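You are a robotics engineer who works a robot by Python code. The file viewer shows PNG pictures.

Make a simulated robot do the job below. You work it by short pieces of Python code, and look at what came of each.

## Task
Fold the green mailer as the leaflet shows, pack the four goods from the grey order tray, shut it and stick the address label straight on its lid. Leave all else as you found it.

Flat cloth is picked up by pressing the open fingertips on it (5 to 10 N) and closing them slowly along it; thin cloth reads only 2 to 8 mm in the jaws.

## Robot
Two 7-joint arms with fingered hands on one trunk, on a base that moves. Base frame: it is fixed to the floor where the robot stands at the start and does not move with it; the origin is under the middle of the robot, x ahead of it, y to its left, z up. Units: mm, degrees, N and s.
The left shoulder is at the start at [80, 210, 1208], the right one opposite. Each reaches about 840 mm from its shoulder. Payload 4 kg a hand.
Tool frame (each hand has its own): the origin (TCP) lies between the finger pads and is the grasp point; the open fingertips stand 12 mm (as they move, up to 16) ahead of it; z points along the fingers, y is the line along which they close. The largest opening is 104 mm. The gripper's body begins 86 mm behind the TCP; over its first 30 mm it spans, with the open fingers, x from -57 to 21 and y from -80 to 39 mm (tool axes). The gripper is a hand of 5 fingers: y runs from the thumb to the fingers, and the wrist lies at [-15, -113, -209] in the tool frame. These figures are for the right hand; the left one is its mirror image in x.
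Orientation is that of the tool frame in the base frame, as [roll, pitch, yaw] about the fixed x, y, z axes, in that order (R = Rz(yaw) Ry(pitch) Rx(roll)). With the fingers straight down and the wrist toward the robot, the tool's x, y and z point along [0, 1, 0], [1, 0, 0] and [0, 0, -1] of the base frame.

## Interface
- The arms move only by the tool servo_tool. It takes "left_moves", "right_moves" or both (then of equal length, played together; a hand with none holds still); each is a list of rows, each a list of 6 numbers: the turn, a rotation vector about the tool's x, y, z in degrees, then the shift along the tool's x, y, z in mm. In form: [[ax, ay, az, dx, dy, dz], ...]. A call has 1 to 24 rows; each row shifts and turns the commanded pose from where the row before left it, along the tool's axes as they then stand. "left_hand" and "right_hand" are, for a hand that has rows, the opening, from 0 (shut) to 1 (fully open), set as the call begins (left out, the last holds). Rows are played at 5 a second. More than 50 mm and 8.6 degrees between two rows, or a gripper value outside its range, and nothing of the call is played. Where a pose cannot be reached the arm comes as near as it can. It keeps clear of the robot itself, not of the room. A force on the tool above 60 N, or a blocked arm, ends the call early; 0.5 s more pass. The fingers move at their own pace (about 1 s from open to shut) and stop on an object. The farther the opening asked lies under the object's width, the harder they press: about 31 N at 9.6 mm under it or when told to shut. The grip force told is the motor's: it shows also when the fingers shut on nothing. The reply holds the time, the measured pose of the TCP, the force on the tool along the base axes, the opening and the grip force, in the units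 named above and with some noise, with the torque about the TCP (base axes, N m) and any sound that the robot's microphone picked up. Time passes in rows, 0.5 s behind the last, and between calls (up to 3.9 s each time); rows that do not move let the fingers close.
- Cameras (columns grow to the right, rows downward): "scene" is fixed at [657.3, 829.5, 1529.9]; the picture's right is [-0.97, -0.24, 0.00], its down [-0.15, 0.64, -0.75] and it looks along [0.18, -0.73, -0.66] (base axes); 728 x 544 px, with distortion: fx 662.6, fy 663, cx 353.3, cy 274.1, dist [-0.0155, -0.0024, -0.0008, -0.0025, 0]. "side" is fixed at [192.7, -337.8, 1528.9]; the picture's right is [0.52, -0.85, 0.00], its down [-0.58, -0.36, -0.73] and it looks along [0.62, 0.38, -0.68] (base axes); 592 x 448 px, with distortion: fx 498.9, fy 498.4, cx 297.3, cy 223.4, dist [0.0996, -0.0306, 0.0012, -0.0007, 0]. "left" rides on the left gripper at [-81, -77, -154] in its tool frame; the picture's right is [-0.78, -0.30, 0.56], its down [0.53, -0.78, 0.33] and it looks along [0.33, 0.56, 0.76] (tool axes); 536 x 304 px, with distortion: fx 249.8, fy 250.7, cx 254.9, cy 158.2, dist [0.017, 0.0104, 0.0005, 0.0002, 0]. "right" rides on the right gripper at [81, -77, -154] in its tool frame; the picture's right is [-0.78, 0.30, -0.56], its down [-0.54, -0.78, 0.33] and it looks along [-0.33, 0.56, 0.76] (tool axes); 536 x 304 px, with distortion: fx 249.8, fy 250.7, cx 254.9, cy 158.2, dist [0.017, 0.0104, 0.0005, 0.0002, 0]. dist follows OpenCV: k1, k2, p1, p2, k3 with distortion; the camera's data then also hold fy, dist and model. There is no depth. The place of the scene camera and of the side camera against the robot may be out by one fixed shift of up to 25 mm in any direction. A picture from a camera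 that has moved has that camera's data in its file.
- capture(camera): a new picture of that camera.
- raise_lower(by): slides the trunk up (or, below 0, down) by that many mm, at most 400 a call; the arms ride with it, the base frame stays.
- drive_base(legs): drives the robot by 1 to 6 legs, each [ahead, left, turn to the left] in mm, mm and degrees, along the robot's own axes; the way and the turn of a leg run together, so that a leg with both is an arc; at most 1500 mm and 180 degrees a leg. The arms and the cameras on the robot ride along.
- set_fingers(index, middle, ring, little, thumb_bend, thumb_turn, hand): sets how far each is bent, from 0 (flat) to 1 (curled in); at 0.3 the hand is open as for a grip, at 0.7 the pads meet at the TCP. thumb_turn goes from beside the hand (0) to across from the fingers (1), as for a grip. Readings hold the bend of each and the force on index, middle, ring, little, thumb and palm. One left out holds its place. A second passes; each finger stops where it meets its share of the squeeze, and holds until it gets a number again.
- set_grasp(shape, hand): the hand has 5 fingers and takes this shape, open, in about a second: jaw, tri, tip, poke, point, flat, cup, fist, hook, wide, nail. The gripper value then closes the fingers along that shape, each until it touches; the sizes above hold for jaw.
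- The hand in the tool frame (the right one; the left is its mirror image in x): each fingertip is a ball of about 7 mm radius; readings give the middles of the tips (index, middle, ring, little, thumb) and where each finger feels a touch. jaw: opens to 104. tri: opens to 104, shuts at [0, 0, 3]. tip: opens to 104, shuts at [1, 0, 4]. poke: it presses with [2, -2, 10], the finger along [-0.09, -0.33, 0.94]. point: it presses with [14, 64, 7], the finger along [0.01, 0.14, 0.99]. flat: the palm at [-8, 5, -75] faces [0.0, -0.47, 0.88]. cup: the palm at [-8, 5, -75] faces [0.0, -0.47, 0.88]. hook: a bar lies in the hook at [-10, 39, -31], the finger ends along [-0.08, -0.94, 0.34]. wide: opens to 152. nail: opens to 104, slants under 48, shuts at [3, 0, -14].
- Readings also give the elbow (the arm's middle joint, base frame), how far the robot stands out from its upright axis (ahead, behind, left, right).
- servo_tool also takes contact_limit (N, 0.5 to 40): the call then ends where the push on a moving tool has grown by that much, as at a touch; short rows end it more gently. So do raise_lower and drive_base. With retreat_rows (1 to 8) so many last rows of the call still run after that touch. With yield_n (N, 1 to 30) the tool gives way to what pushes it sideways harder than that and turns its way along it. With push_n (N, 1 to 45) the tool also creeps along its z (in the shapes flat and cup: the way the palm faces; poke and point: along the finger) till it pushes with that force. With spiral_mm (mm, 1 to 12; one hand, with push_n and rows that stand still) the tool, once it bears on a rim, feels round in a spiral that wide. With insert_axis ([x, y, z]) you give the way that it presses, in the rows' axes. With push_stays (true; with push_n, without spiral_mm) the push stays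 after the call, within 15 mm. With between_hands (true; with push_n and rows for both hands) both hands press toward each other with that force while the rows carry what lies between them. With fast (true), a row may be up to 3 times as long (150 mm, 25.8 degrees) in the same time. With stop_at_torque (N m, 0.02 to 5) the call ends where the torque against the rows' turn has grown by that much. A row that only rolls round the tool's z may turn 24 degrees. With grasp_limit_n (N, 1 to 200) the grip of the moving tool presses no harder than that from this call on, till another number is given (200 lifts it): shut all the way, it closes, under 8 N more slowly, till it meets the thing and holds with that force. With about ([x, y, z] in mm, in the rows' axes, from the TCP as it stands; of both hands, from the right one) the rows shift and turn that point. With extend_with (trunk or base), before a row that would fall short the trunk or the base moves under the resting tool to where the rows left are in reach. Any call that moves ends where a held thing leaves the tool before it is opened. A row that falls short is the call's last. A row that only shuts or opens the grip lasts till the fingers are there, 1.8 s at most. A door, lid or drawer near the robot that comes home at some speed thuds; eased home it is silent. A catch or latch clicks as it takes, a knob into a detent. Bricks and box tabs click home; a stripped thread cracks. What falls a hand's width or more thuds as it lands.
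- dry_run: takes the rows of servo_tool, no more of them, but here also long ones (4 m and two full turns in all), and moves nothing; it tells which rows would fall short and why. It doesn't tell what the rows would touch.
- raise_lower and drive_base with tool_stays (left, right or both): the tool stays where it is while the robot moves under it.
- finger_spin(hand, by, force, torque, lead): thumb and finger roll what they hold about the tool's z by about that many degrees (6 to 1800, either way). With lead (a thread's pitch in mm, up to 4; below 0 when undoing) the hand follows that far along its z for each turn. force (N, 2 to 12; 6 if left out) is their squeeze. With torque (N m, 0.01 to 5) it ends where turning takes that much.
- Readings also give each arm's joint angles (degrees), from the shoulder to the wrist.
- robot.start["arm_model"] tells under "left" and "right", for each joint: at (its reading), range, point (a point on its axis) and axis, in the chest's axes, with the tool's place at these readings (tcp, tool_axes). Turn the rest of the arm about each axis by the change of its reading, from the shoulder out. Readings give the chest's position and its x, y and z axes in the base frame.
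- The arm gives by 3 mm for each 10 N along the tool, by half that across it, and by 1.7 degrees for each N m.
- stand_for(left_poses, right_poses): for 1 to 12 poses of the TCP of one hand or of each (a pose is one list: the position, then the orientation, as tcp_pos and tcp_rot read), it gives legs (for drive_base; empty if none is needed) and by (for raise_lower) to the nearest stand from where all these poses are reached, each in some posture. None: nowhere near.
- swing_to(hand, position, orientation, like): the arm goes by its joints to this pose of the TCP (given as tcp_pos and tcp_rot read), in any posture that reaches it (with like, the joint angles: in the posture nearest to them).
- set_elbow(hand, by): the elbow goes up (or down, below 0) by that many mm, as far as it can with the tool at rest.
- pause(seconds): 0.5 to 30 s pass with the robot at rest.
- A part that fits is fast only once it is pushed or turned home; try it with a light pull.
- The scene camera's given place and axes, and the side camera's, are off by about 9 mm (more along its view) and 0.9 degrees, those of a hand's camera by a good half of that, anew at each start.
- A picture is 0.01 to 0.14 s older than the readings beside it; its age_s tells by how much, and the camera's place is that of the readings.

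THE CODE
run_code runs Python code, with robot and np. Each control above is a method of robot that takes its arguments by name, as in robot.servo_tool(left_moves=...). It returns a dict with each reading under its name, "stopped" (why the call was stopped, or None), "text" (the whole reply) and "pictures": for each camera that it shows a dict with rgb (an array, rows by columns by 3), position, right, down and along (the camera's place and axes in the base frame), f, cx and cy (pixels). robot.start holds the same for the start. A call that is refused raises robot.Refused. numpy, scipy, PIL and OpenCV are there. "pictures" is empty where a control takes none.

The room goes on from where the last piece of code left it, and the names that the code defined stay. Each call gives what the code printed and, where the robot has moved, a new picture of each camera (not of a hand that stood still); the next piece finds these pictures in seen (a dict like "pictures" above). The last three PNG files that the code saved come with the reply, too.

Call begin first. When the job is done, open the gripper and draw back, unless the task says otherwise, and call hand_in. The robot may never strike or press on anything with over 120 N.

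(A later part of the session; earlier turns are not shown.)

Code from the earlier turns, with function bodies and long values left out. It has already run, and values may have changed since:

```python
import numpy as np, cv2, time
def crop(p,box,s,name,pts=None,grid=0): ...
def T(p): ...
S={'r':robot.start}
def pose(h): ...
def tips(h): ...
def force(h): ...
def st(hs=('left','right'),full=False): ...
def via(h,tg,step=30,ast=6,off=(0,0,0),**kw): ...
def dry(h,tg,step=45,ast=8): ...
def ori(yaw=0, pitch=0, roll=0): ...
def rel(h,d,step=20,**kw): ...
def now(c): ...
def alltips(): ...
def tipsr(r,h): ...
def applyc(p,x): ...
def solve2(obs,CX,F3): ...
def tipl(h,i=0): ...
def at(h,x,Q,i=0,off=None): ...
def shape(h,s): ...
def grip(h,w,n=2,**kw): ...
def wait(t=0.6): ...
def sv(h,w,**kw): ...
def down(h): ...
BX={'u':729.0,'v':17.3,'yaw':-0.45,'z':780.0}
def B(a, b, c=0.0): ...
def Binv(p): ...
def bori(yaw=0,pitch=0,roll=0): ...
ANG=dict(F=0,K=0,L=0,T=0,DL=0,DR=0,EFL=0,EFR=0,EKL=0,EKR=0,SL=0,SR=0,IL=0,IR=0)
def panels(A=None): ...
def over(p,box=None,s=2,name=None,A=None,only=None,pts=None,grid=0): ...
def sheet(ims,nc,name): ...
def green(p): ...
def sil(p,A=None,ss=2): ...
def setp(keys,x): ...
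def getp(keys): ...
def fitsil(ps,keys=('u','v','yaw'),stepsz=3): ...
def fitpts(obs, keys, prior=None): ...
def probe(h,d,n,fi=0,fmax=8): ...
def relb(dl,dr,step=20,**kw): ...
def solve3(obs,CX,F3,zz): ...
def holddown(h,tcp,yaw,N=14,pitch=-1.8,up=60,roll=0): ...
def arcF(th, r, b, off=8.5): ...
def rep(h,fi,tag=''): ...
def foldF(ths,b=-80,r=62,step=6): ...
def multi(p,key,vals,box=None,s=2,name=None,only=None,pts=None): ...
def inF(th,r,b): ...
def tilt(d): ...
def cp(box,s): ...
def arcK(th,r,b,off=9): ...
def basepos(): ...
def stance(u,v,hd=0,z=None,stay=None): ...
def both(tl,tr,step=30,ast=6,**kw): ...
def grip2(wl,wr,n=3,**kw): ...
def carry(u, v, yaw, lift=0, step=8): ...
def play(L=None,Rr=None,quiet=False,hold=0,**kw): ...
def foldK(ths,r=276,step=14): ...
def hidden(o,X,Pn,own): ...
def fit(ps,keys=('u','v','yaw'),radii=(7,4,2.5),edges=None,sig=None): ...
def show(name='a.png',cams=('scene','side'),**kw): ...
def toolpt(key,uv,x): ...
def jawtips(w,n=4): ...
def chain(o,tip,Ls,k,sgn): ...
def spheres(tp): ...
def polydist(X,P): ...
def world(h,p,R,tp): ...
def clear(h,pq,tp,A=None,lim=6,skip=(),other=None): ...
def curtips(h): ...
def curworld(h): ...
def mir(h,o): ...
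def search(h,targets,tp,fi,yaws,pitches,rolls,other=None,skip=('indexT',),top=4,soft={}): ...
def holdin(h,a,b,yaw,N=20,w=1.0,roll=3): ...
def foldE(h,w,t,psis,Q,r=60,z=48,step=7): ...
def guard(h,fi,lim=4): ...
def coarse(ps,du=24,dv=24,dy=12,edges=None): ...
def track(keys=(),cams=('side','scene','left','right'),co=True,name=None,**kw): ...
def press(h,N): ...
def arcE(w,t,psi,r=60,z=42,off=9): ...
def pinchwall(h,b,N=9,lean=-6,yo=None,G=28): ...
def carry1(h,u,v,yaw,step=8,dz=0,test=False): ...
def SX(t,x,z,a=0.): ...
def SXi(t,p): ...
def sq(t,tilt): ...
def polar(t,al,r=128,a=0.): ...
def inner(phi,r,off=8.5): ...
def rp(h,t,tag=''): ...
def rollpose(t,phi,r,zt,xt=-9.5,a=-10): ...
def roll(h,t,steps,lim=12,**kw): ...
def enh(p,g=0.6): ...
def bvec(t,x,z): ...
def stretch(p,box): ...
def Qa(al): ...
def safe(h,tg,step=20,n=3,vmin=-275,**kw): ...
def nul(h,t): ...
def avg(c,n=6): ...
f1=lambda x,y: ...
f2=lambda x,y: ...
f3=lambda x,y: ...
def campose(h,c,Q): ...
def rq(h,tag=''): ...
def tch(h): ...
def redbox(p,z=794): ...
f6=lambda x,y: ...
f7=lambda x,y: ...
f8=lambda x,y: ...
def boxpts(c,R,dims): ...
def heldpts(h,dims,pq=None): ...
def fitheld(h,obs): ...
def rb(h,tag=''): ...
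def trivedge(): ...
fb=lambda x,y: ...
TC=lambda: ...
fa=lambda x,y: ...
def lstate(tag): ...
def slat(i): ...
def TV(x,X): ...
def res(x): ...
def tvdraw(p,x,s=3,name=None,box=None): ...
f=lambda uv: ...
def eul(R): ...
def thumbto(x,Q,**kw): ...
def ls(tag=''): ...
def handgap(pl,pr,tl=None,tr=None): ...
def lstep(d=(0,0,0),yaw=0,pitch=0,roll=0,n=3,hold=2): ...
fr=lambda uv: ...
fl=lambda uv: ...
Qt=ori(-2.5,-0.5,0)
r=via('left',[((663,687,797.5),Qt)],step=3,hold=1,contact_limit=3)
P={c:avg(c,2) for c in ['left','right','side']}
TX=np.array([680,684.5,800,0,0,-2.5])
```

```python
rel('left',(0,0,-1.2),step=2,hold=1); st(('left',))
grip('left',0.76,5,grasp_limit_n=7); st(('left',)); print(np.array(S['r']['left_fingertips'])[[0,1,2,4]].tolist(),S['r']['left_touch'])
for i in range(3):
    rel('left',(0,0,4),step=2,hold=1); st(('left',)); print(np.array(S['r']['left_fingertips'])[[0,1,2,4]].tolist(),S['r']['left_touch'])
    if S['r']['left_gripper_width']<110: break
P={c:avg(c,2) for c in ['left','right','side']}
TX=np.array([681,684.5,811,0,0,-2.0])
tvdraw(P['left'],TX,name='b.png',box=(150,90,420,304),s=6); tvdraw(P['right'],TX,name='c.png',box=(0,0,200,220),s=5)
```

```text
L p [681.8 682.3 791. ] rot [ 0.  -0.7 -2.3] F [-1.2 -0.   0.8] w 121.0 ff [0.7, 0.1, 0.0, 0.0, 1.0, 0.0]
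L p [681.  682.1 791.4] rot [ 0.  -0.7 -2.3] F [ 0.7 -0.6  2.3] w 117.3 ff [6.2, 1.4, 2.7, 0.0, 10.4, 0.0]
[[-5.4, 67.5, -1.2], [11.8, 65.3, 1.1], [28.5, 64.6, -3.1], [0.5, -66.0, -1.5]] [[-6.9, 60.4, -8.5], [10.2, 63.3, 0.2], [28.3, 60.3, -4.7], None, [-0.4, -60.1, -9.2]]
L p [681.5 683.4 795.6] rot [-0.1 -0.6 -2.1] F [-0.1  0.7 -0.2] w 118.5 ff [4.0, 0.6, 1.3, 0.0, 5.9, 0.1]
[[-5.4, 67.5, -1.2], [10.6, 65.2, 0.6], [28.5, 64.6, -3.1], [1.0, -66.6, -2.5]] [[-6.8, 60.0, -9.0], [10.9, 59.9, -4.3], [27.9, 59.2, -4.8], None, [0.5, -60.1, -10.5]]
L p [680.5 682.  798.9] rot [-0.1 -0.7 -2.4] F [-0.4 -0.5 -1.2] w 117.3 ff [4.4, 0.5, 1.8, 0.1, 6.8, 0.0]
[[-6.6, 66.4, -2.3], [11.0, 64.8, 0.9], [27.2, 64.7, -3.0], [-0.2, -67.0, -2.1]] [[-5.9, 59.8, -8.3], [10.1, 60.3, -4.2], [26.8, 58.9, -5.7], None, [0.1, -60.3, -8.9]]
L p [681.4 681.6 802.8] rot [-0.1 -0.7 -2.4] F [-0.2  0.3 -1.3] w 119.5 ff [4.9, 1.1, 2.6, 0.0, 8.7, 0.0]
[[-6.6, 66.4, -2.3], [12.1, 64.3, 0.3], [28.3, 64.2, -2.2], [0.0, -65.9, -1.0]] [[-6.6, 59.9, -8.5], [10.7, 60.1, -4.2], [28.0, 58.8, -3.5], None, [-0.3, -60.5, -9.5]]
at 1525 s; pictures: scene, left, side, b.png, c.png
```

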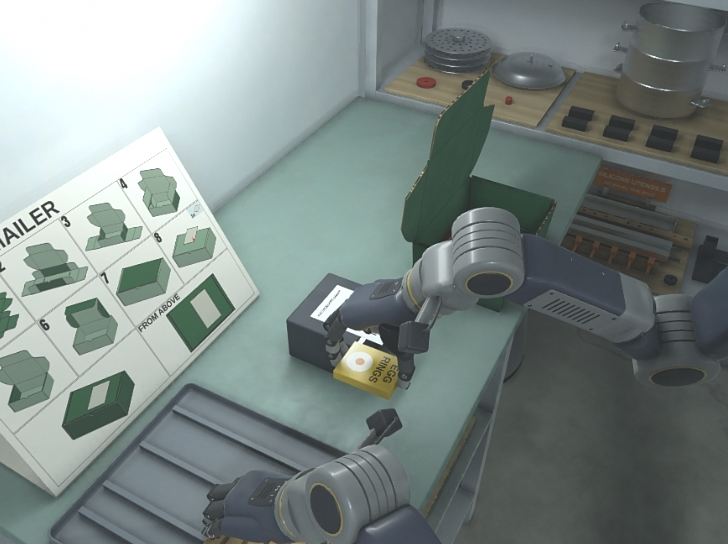

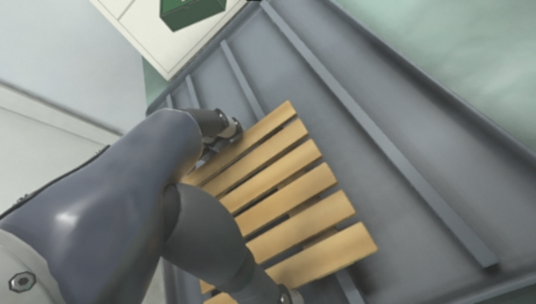

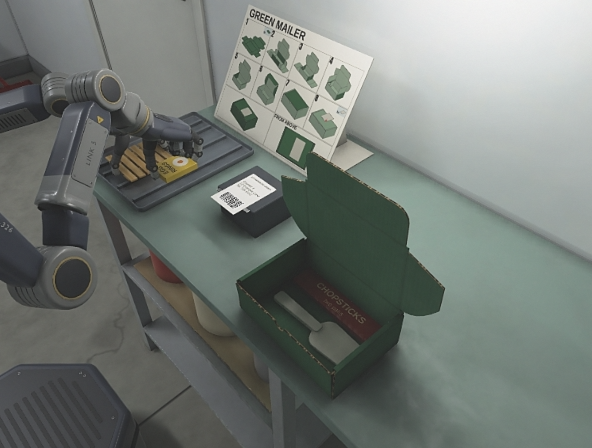

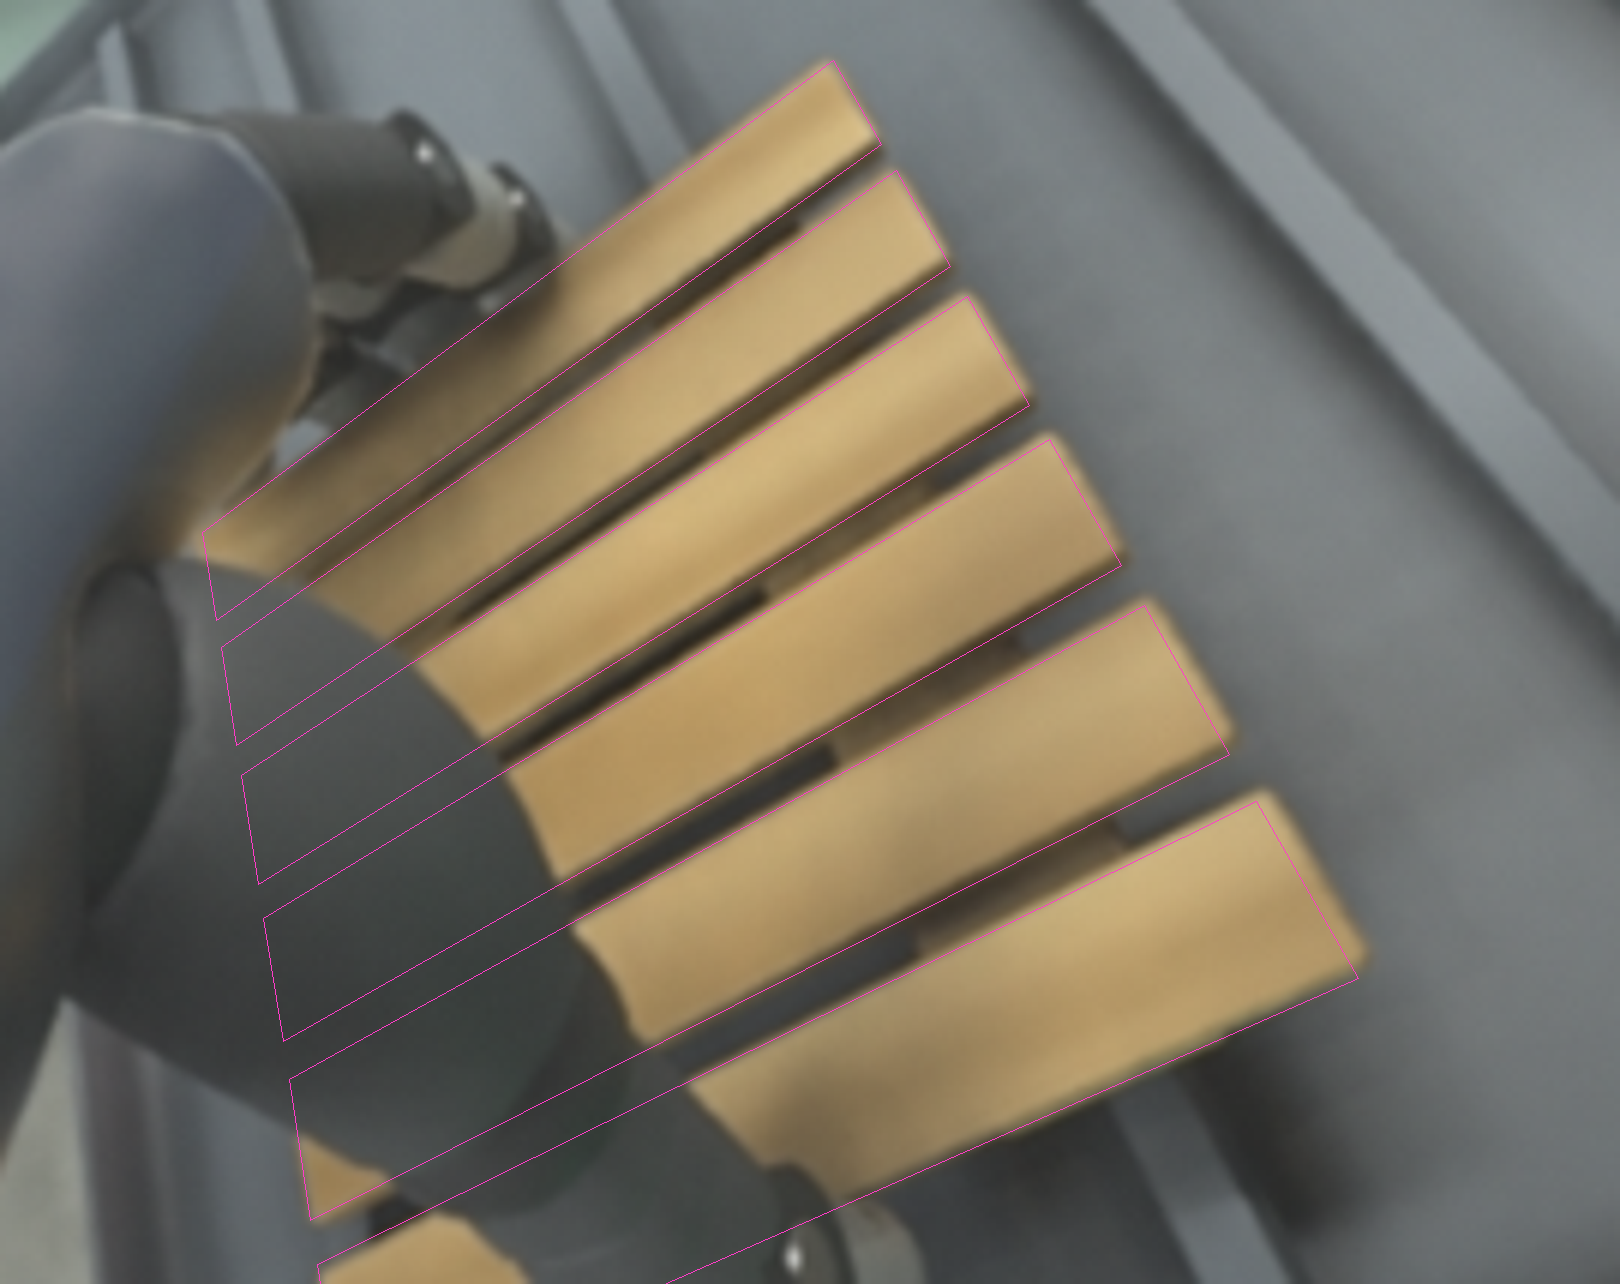

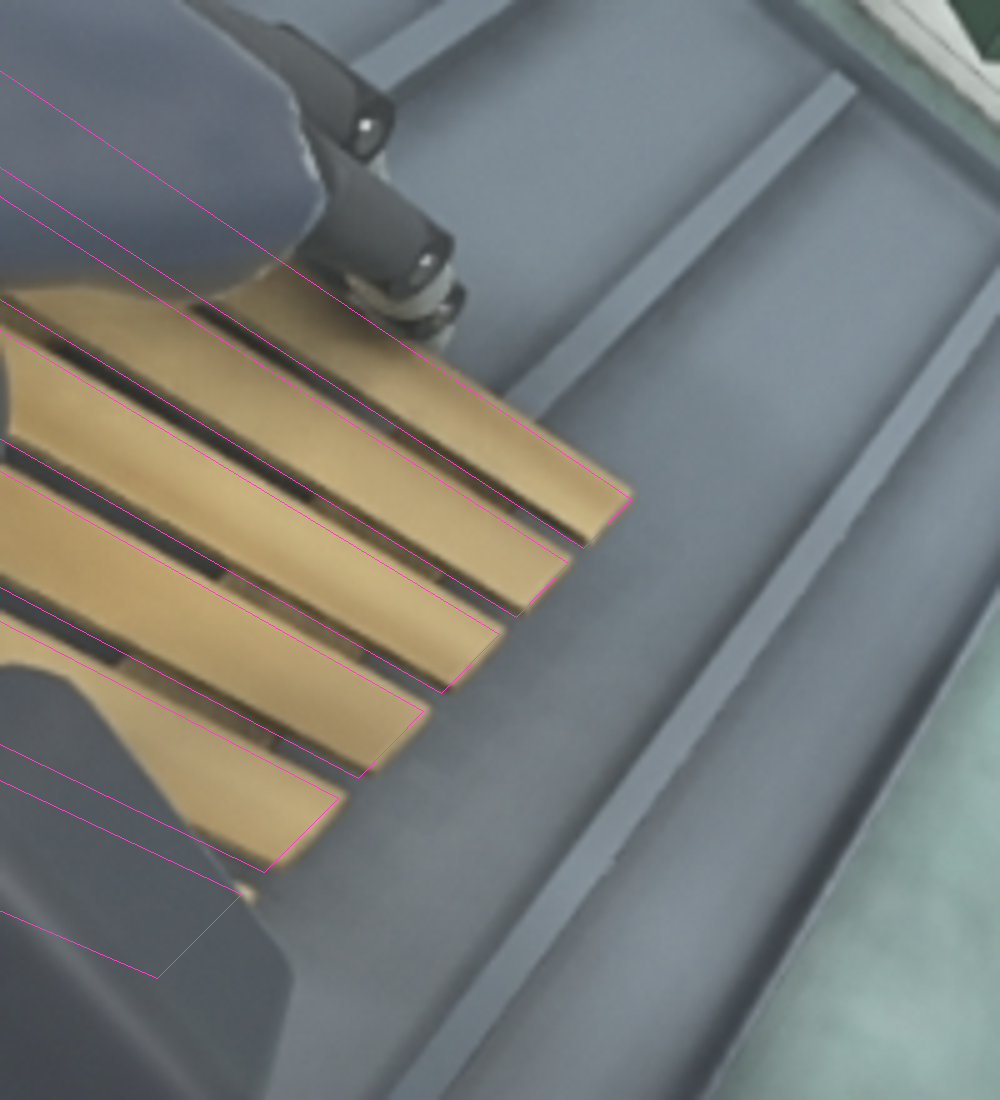

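```python
def lt(tag=''):
    print(tag,'w',S['r']['left_gripper_width'],S['r']['left_finger forces'],[t and t[2] for t in S['r']['left_touch']],'| R w',S['r']['right_gripper_width'],S['r']['right_finger forces'],[t and t[2] for t in S['r']['right_touch']])
wait(3); lt('3s')
rel('left',(0,0,20),step=5,hold=1); lt('up')
via('right',[((640,450,930),ori(0,0,0)),((612,335,930),ori(10,0,0))],step=20,hold=1); lt('right away')
print(dry('left',[((690,670,835),ori(-45,-0.7,0)),((690,670,835),ori(-91,-0.7,0))]).split('\n')[0])
if S['r']['left_gripper_width']>112:
    via('left',[((690,670,830),ori(-45,-0.7,0)),((690,670,830),ori(-91,-0.7,0))],step=10,ast=4,hold=1); lt('turned'); print(S['r']['left_joint angles'])
```

```text
3s w 117.7 [4.0, 1.5, 3.2, 0.0, 8.8, 0.0] [-8.8, -2.0, -4.1, None, -8.7] | R w 70.7 [5.7, 4.5, 0.0, 0.0, 10.1, 0.0] [3.6, 3.2, None, None, 2.8]
up w 117.8 [4.0, 1.5, 3.2, 0.0, 8.7, 0.1] [-8.4, -3.0, -4.0, None, -9.4] | R w 70.9 [5.6, 4.5, 0.0, 0.1, 10.0, 0.1] [3.9, 3.8, None, None, 3.1]
right away w 117.2 [4.1, 1.9, 2.4, 0.0, 8.3, 0.0] [-8.3, -4.3, -3.2, None, -9.1] | R w 71.3 [5.5, 4.5, 0.0, 0.0, 10.0, 0.1] [4.2, 4.4, None, None, 2.4]
every row is in reach
turned w 118.8 [4.5, 1.6, 3.1, 0.1, 9.1, 0.1] [-6.8, -2.8, -4.5, None, -8.7] | R w 69.9 [5.8, 4.4, 0.0, 0.0, 10.1, 0.0] [3.3, 3.2, None, None, 3.4]
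[21.5, 48.7, -49.9, 57.2, 71.1, -81.6, -74.2]
at 1538 s; pictures: scene, right, left, side
```

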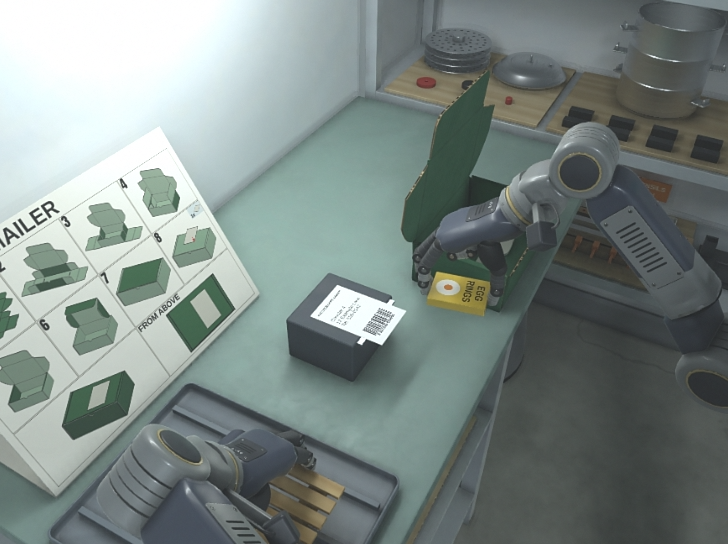

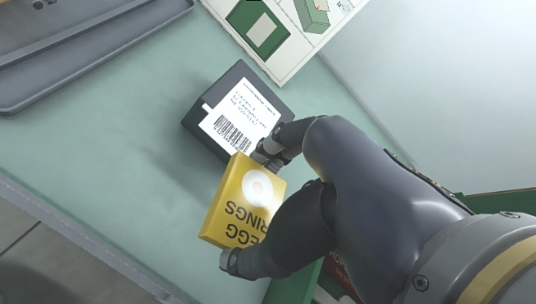

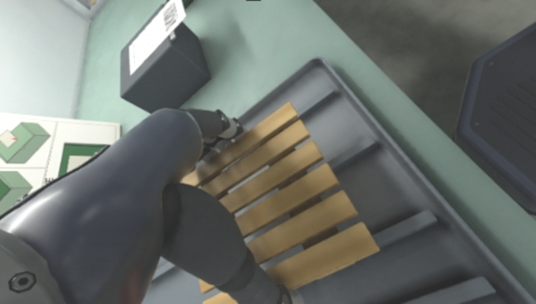

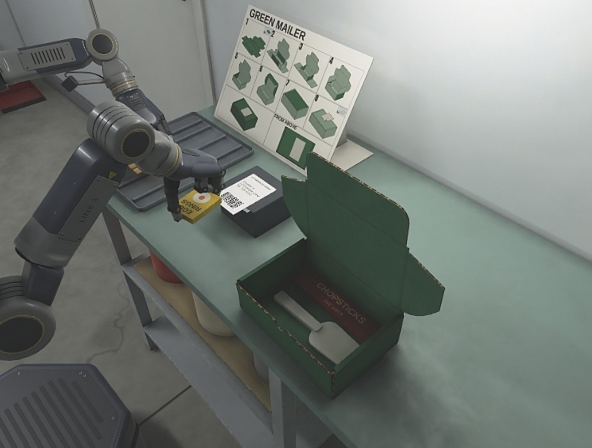

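```python
via('left',[((660,670,880),None),((632,665,905),None)],step=10,hold=1); lt()
print(S['r']['stands out'],T(S['r']['right_elbow']),T(S['r']['left_elbow']))
if S['r']['stands out'][3]<430 and S['r']['left_gripper_width']>112:
    stance(144,340); lt(); st()
    if S['r']['left_gripper_width']>112:
        stance(142,112); lt(); st()
```

```text
w 118.9 [3.8, 1.7, 3.6, 0.0, 9.2, 0.0] [-8.0, -2.9, -2.6, None, -8.6] | R w 69.9 [5.7, 4.4, 0.0, 0.0, 10.1, 0.1] [4.3, 3.6, None, None, 2.9]
[548.0, 270.0, 397.0, 340.0] [284.  303.1 929.2] [397.6 911.6 995.1]
base [ 145.8  343.3    0.4 1215.6]
 w 120.1 [2.3, 0.9, 3.1, 0.0, 6.2, 0.0] [-8.4, -2.9, -3.6, None, -9.0] | R w 69.9 [5.7, 4.3, 0.1, 0.0, 10.1, 0.0] [3.7, 4.0, None, None, 3.5]
L p [627.4 425.  903.9] rot [ -0.1  -0.4 -90.6] F [ 1.  -0.5 -0.3] w 120.1 ff [2.3, 0.9, 3.1, 0.0, 6.2, 0.0]
R p [611.7  93.5 929.8] rot [ 0.1  0.1 10.2] F [-0.3  0.6  0. ] w 69.9 ff [5.7, 4.3, 0.1, 0.0, 10.1, 0.0]
base [ 145.3  105.6    0.2 1216.1]
 w 118.4 [3.6, 1.4, 3.5, 0.0, 8.5, 0.0] [-7.1, -3.3, -2.4, None, -7.7] | R w 69.9 [5.7, 4.4, 0.0, 0.0, 10.1, 0.1] [3.8, 3.9, None, None, 2.7]
L p [624.3 189.6 904.2] rot [ -0.1  -0.5 -90.8] F [ 0.2  0.6 -0.3] w 118.4 ff [3.6, 1.4, 3.5, 0.0, 8.5, 0.0]
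R p [ 606.7 -139.   930. ] rot [ 0.1  0.1 10.2] F [-0.4 -0.4 -0.9] w 69.9 ff [5.7, 4.4, 0.0, 0.0, 10.1, 0.1]
at 1545 s; pictures: scene, right, left, side
```

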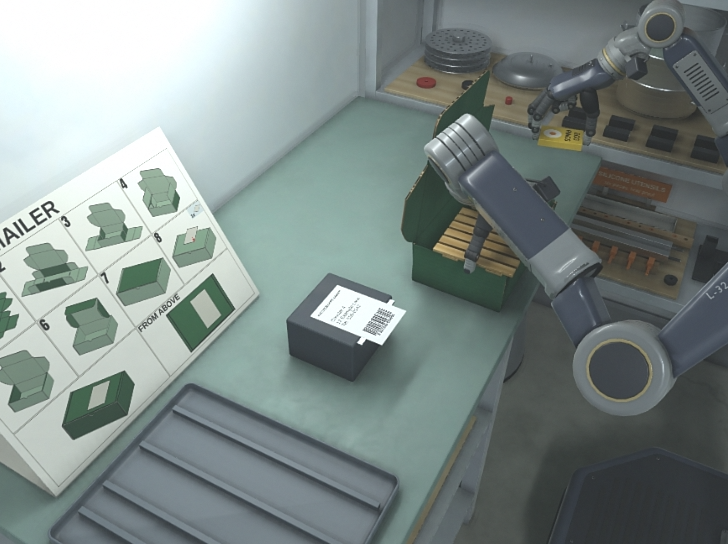

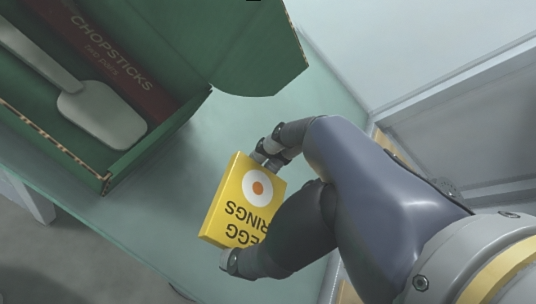

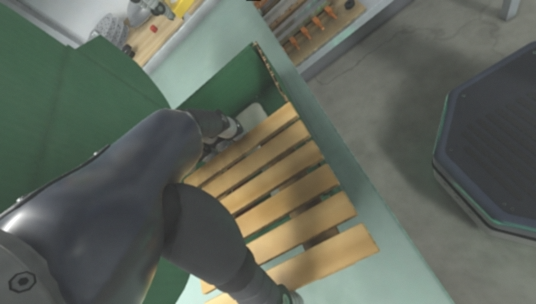

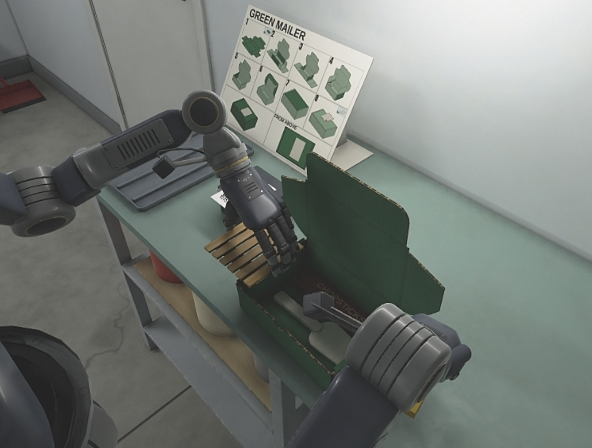

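```python
P={c:avg(c,3) for c in ['left','right','side']}
print(BX,ANG)
over(P['right'],(0,0,330,240),5,'a.png',only=['base','F','K','L','SR','IR','SL','DR'],grid=10)
over(P['left'],(60,0,400,304),4,'b.png',only=['base','F','K','L','SR','IR','SL','DR','T'],grid=10)
crop(P['side'],(230,230,410,400),7,'c.png',grid=10)
```

```text
{'u': 659.4237495434279, 'v': 70.08684645616654, 'yaw': -1.5881614648610594, 'z': 780.0} {'F': 84.39618127872268, 'K': 87.58330426501925, 'L': 6.638688212649981, 'T': 2, 'DL': 0, 'DR': 0, 'EFL': 90, 'EFR': 90, 'EKL': 90, 'EKR': 90, 'SL': 90, 'SR': 90, 'IL': 180, 'IR': 180}
at 1545 s; pictures: a.png, b.png, c.png
```

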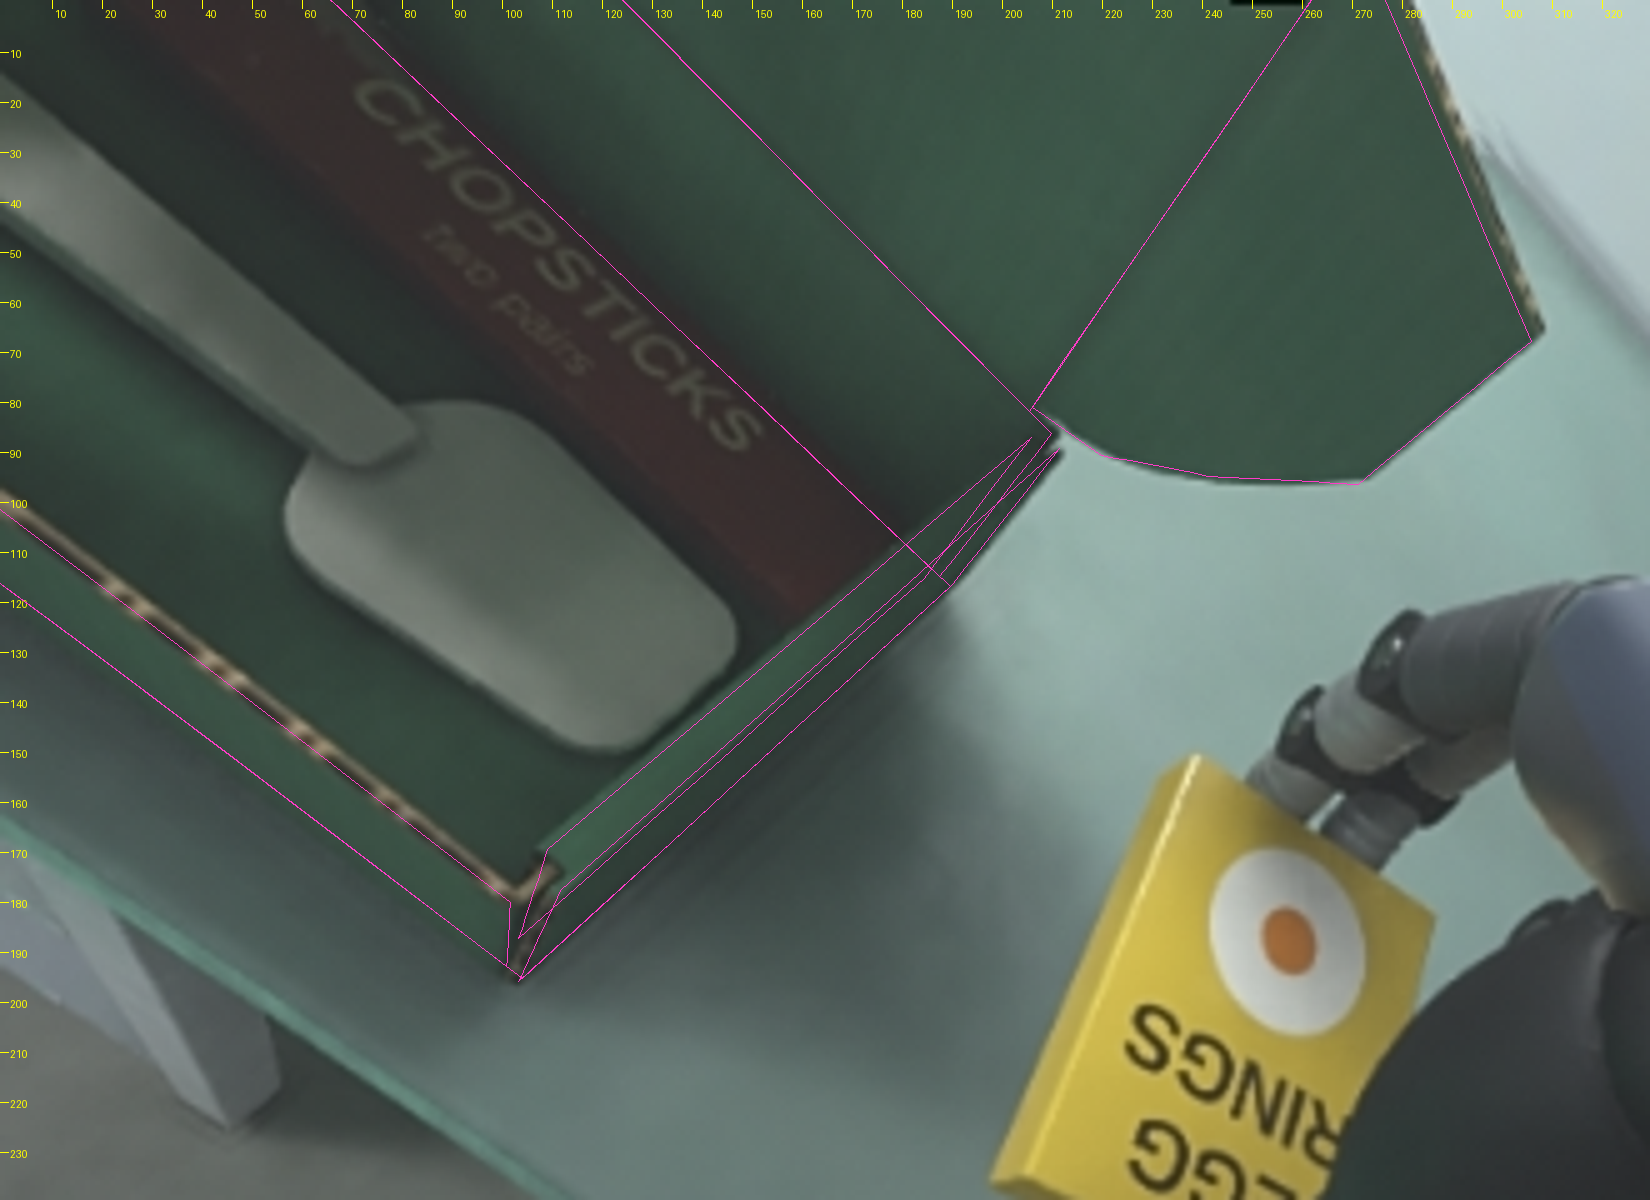

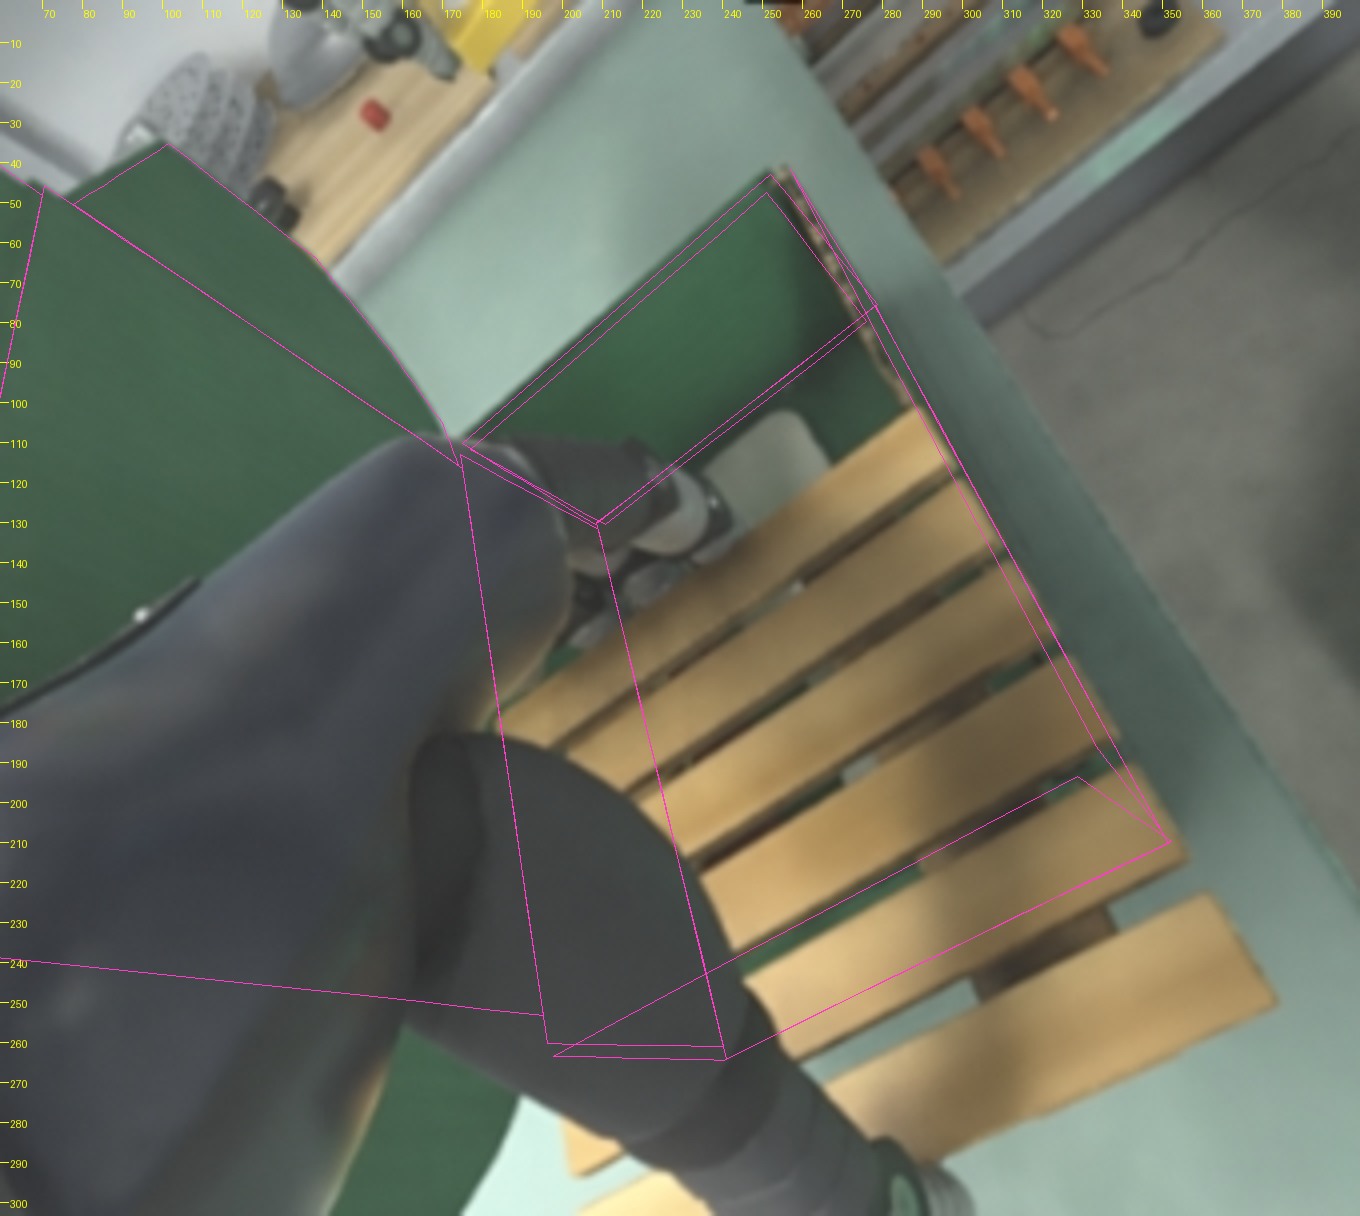

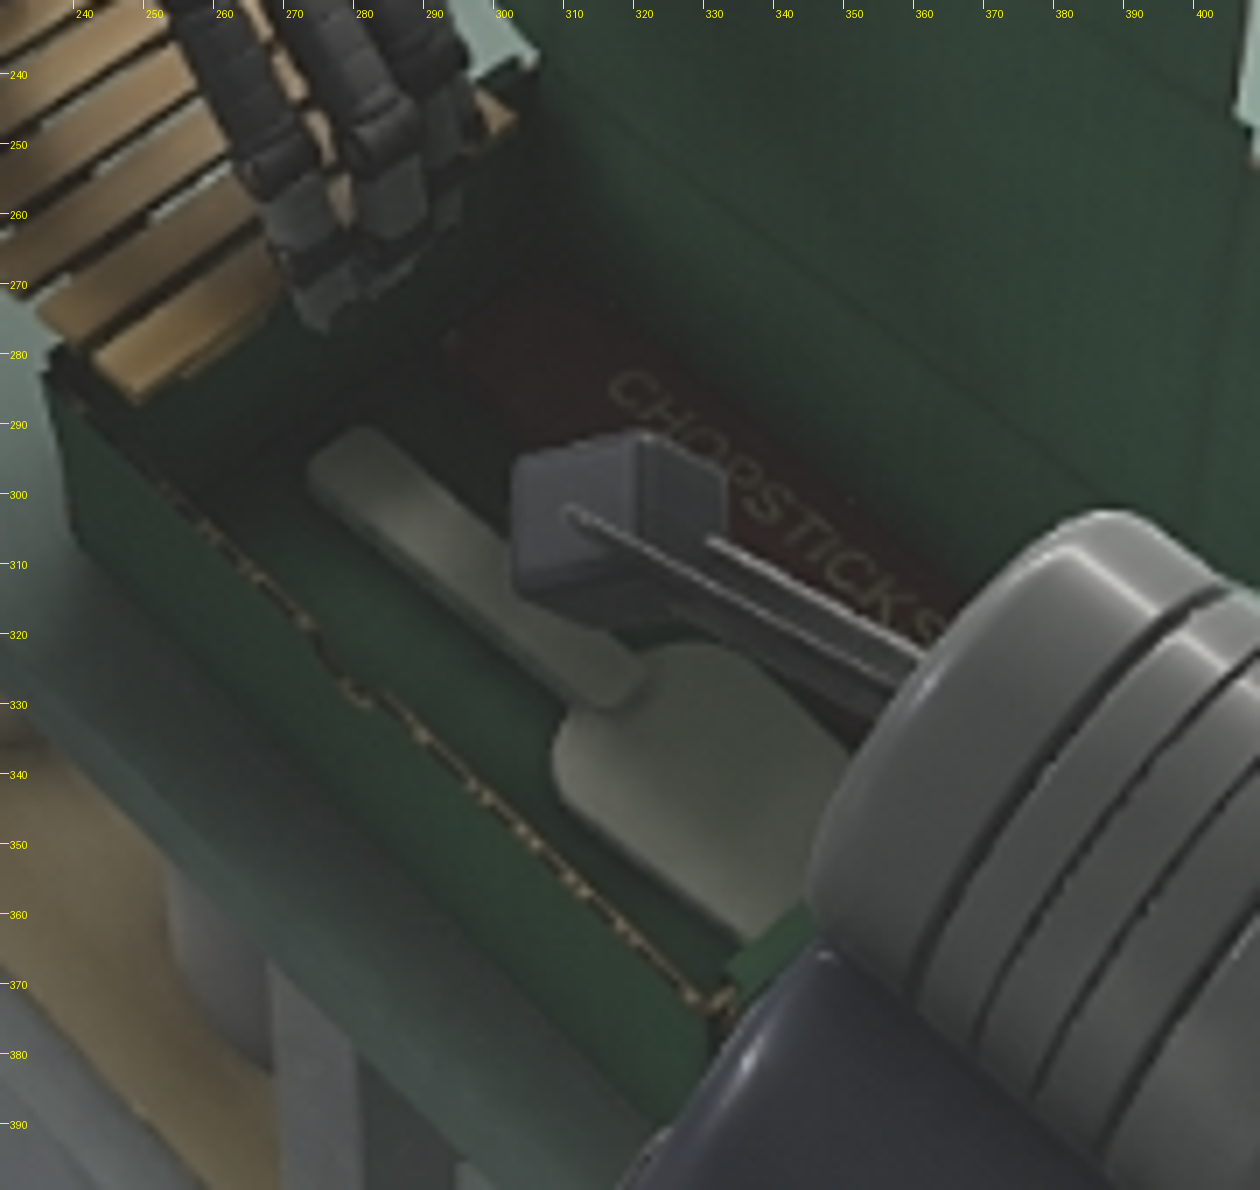

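```python
TO=np.array([2.5,0,-8.5])  # trivet top centre in the left tool
def trivpose(a,b,c,roll):
    Q=bori(-90,-0.5,roll); return (B(a,b,c)-Q@TO,Q)
for roll in (6,9,12):
    for c in (110,60,22):
        pq=trivpose(3,0,c,roll); print(roll,c,clear('left',pq,curtips('left'),lim=10,other=curworld('right')))
print(dry('left',[trivpose(-15,0,125,9),trivpose(3,0,100,9),trivpose(3,0,22,9)]).split('\n')[0])
via('left',[trivpose(-20,20,130,6),trivpose(0,0,115,9),trivpose(3,0,97,9)],step=10,ast=3,hold=1); lt()
P={c:avg(c,2) for c in ['left','right','side','scene']}
sheet([over(P['right'],(0,0,330,240),2.8,only=['F','K','SR','SL']),over(P['left'],(100,0,430,304),2.6,only=['F','K','SR','SL']),crop(P['side'],(200,160,450,400),3.4,None),crop(P['scene'],(380,90,620,320),3.4,None)],2,'a.png')
```

```text
6 110 {}
6 60 {}
6 22 {'indexT-base': 6, 'middleT-base': 5, 'ringT-base': 9, 'thumbT-base': 7, 'indexT-table': 9, 'middleT-table': 9}
9 110 {}
9 60 {}
9 22 {'indexT-base': 5, 'middleT-base': 6, 'ringT-base': 10, 'thumbT-base': 7, 'indexT-table': 8, 'middleT-table': 9, 'thumbT-table': 10}
12 110 {}
12 60 {}
12 22 {'indexT-base': 5, 'middleT-base': 6, 'thumbT-base': 7, 'indexT-table': 8, 'middleT-table': 10, 'thumbT-table': 10}
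every row is in reach
 w 118.5 [4.0, 1.6, 3.0, 0.0, 8.9, 0.0] [-6.9, -2.7, -4.2, None, -8.3] | R w 69.9 [5.7, 4.4, 0.0, 0.0, 10.1, 0.0] [4.7, 4.7, None, None, 3.7]
at 1549 s; pictures: scene, left, side, a.png
```

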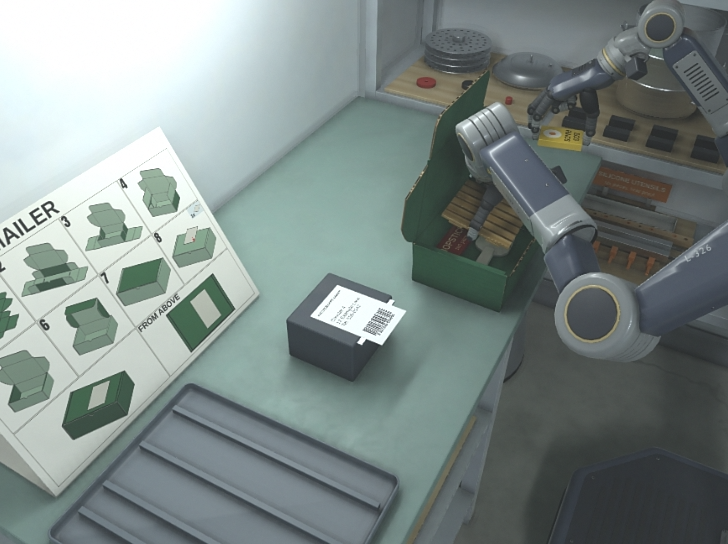

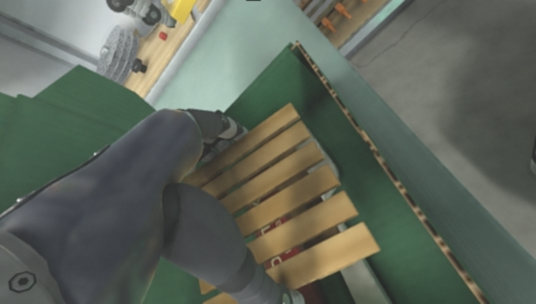

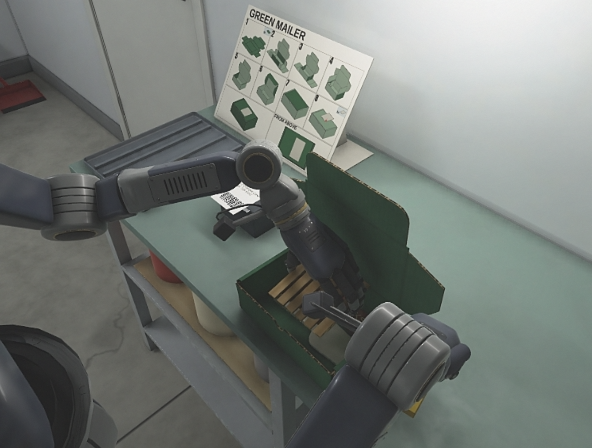

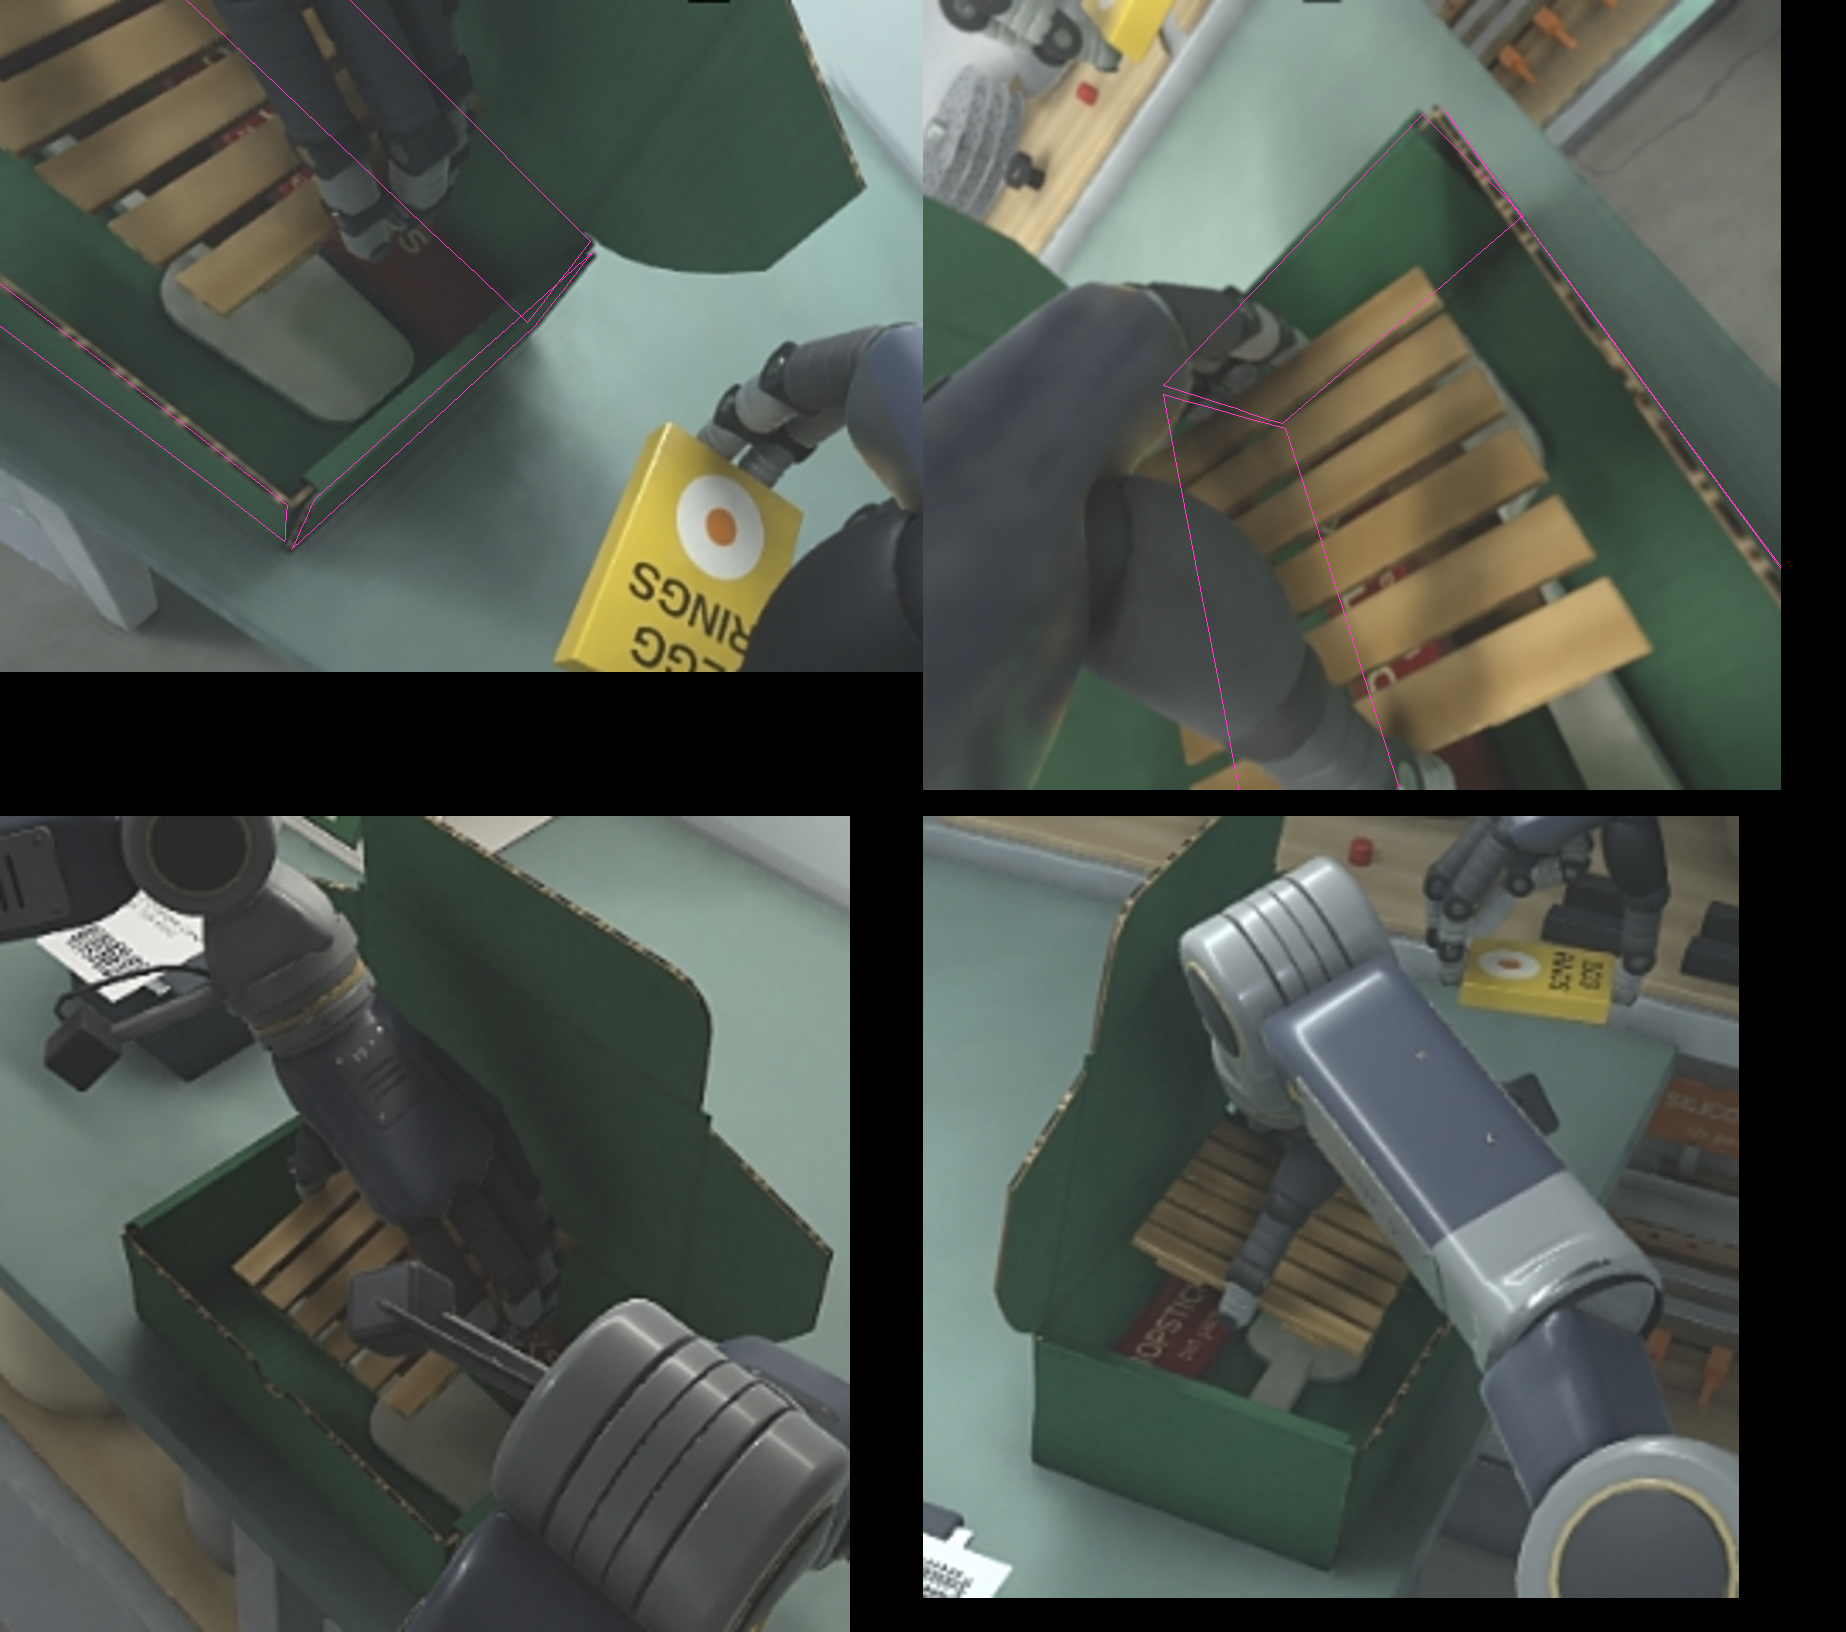

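```python
via('left',[trivpose(4,0,65,8),trivpose(6,0,42,6)],step=8,hold=1); lt(); print(force('left'))
r=via('left',[trivpose(6,0,16,6)],step=2.5,hold=1,contact_limit=2.6); lt(); print(force('left'))
p,R=pose('left'); print('trivet top at',Binv(p+R@TO),[Binv(t) for t in tips('left')[[0,1,2,4]]])
P={c:avg(c,2) for c in ['left','right','side','scene']}
sheet([enh(P['right']) if False else over(P['right'],(0,0,330,240),2.8,only=['F','K','SR','SL']),over(P['left'],(100,0,430,304),2.6,only=['F','K','SR','SL']),crop(P['side'],(200,160,450,400),3.4,None),crop(P['scene'],(380,90,620,320),3.4,None)],2,'a.png')
```

```text
w 118.4 [3.7, 1.5, 3.1, 0.0, 8.4, 0.0] [-5.6, -2.7, -4.1, None, -8.7] | R w 69.9 [5.7, 4.3, 0.0, 0.0, 10.1, 0.0] [3.7, 4.3, None, None, 2.6]
[ 0.7 -0.1 -0.8]
stopped: stopped in row 9 (left hand): the force on the tool changed by as much as was asked; the commanded pose now lies on the row's line, as far along as the tool got
 w 118.6 [4.2, 1.6, 3.0, 0.1, 9.0, 0.0] [-7.3, -2.4, -2.8, None, -6.9] | R w 69.9 [5.7, 4.3, 0.0, 0.0, 10.0, 0.1] [3.9, 3.3, None, None, 3.3]
[ 0.3  0.4 -0.5]
trivet top at [ 7.3 -0.  24.9] [array([ -0.2, -67.1,  17.5]), array([ 16.6, -65.4,  17.4]), array([ 31.8, -65.2,  21.8]), array([ 5.3, 66.3, 18.3])]
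at 1553 s; pictures: scene, left, side, a.png
```

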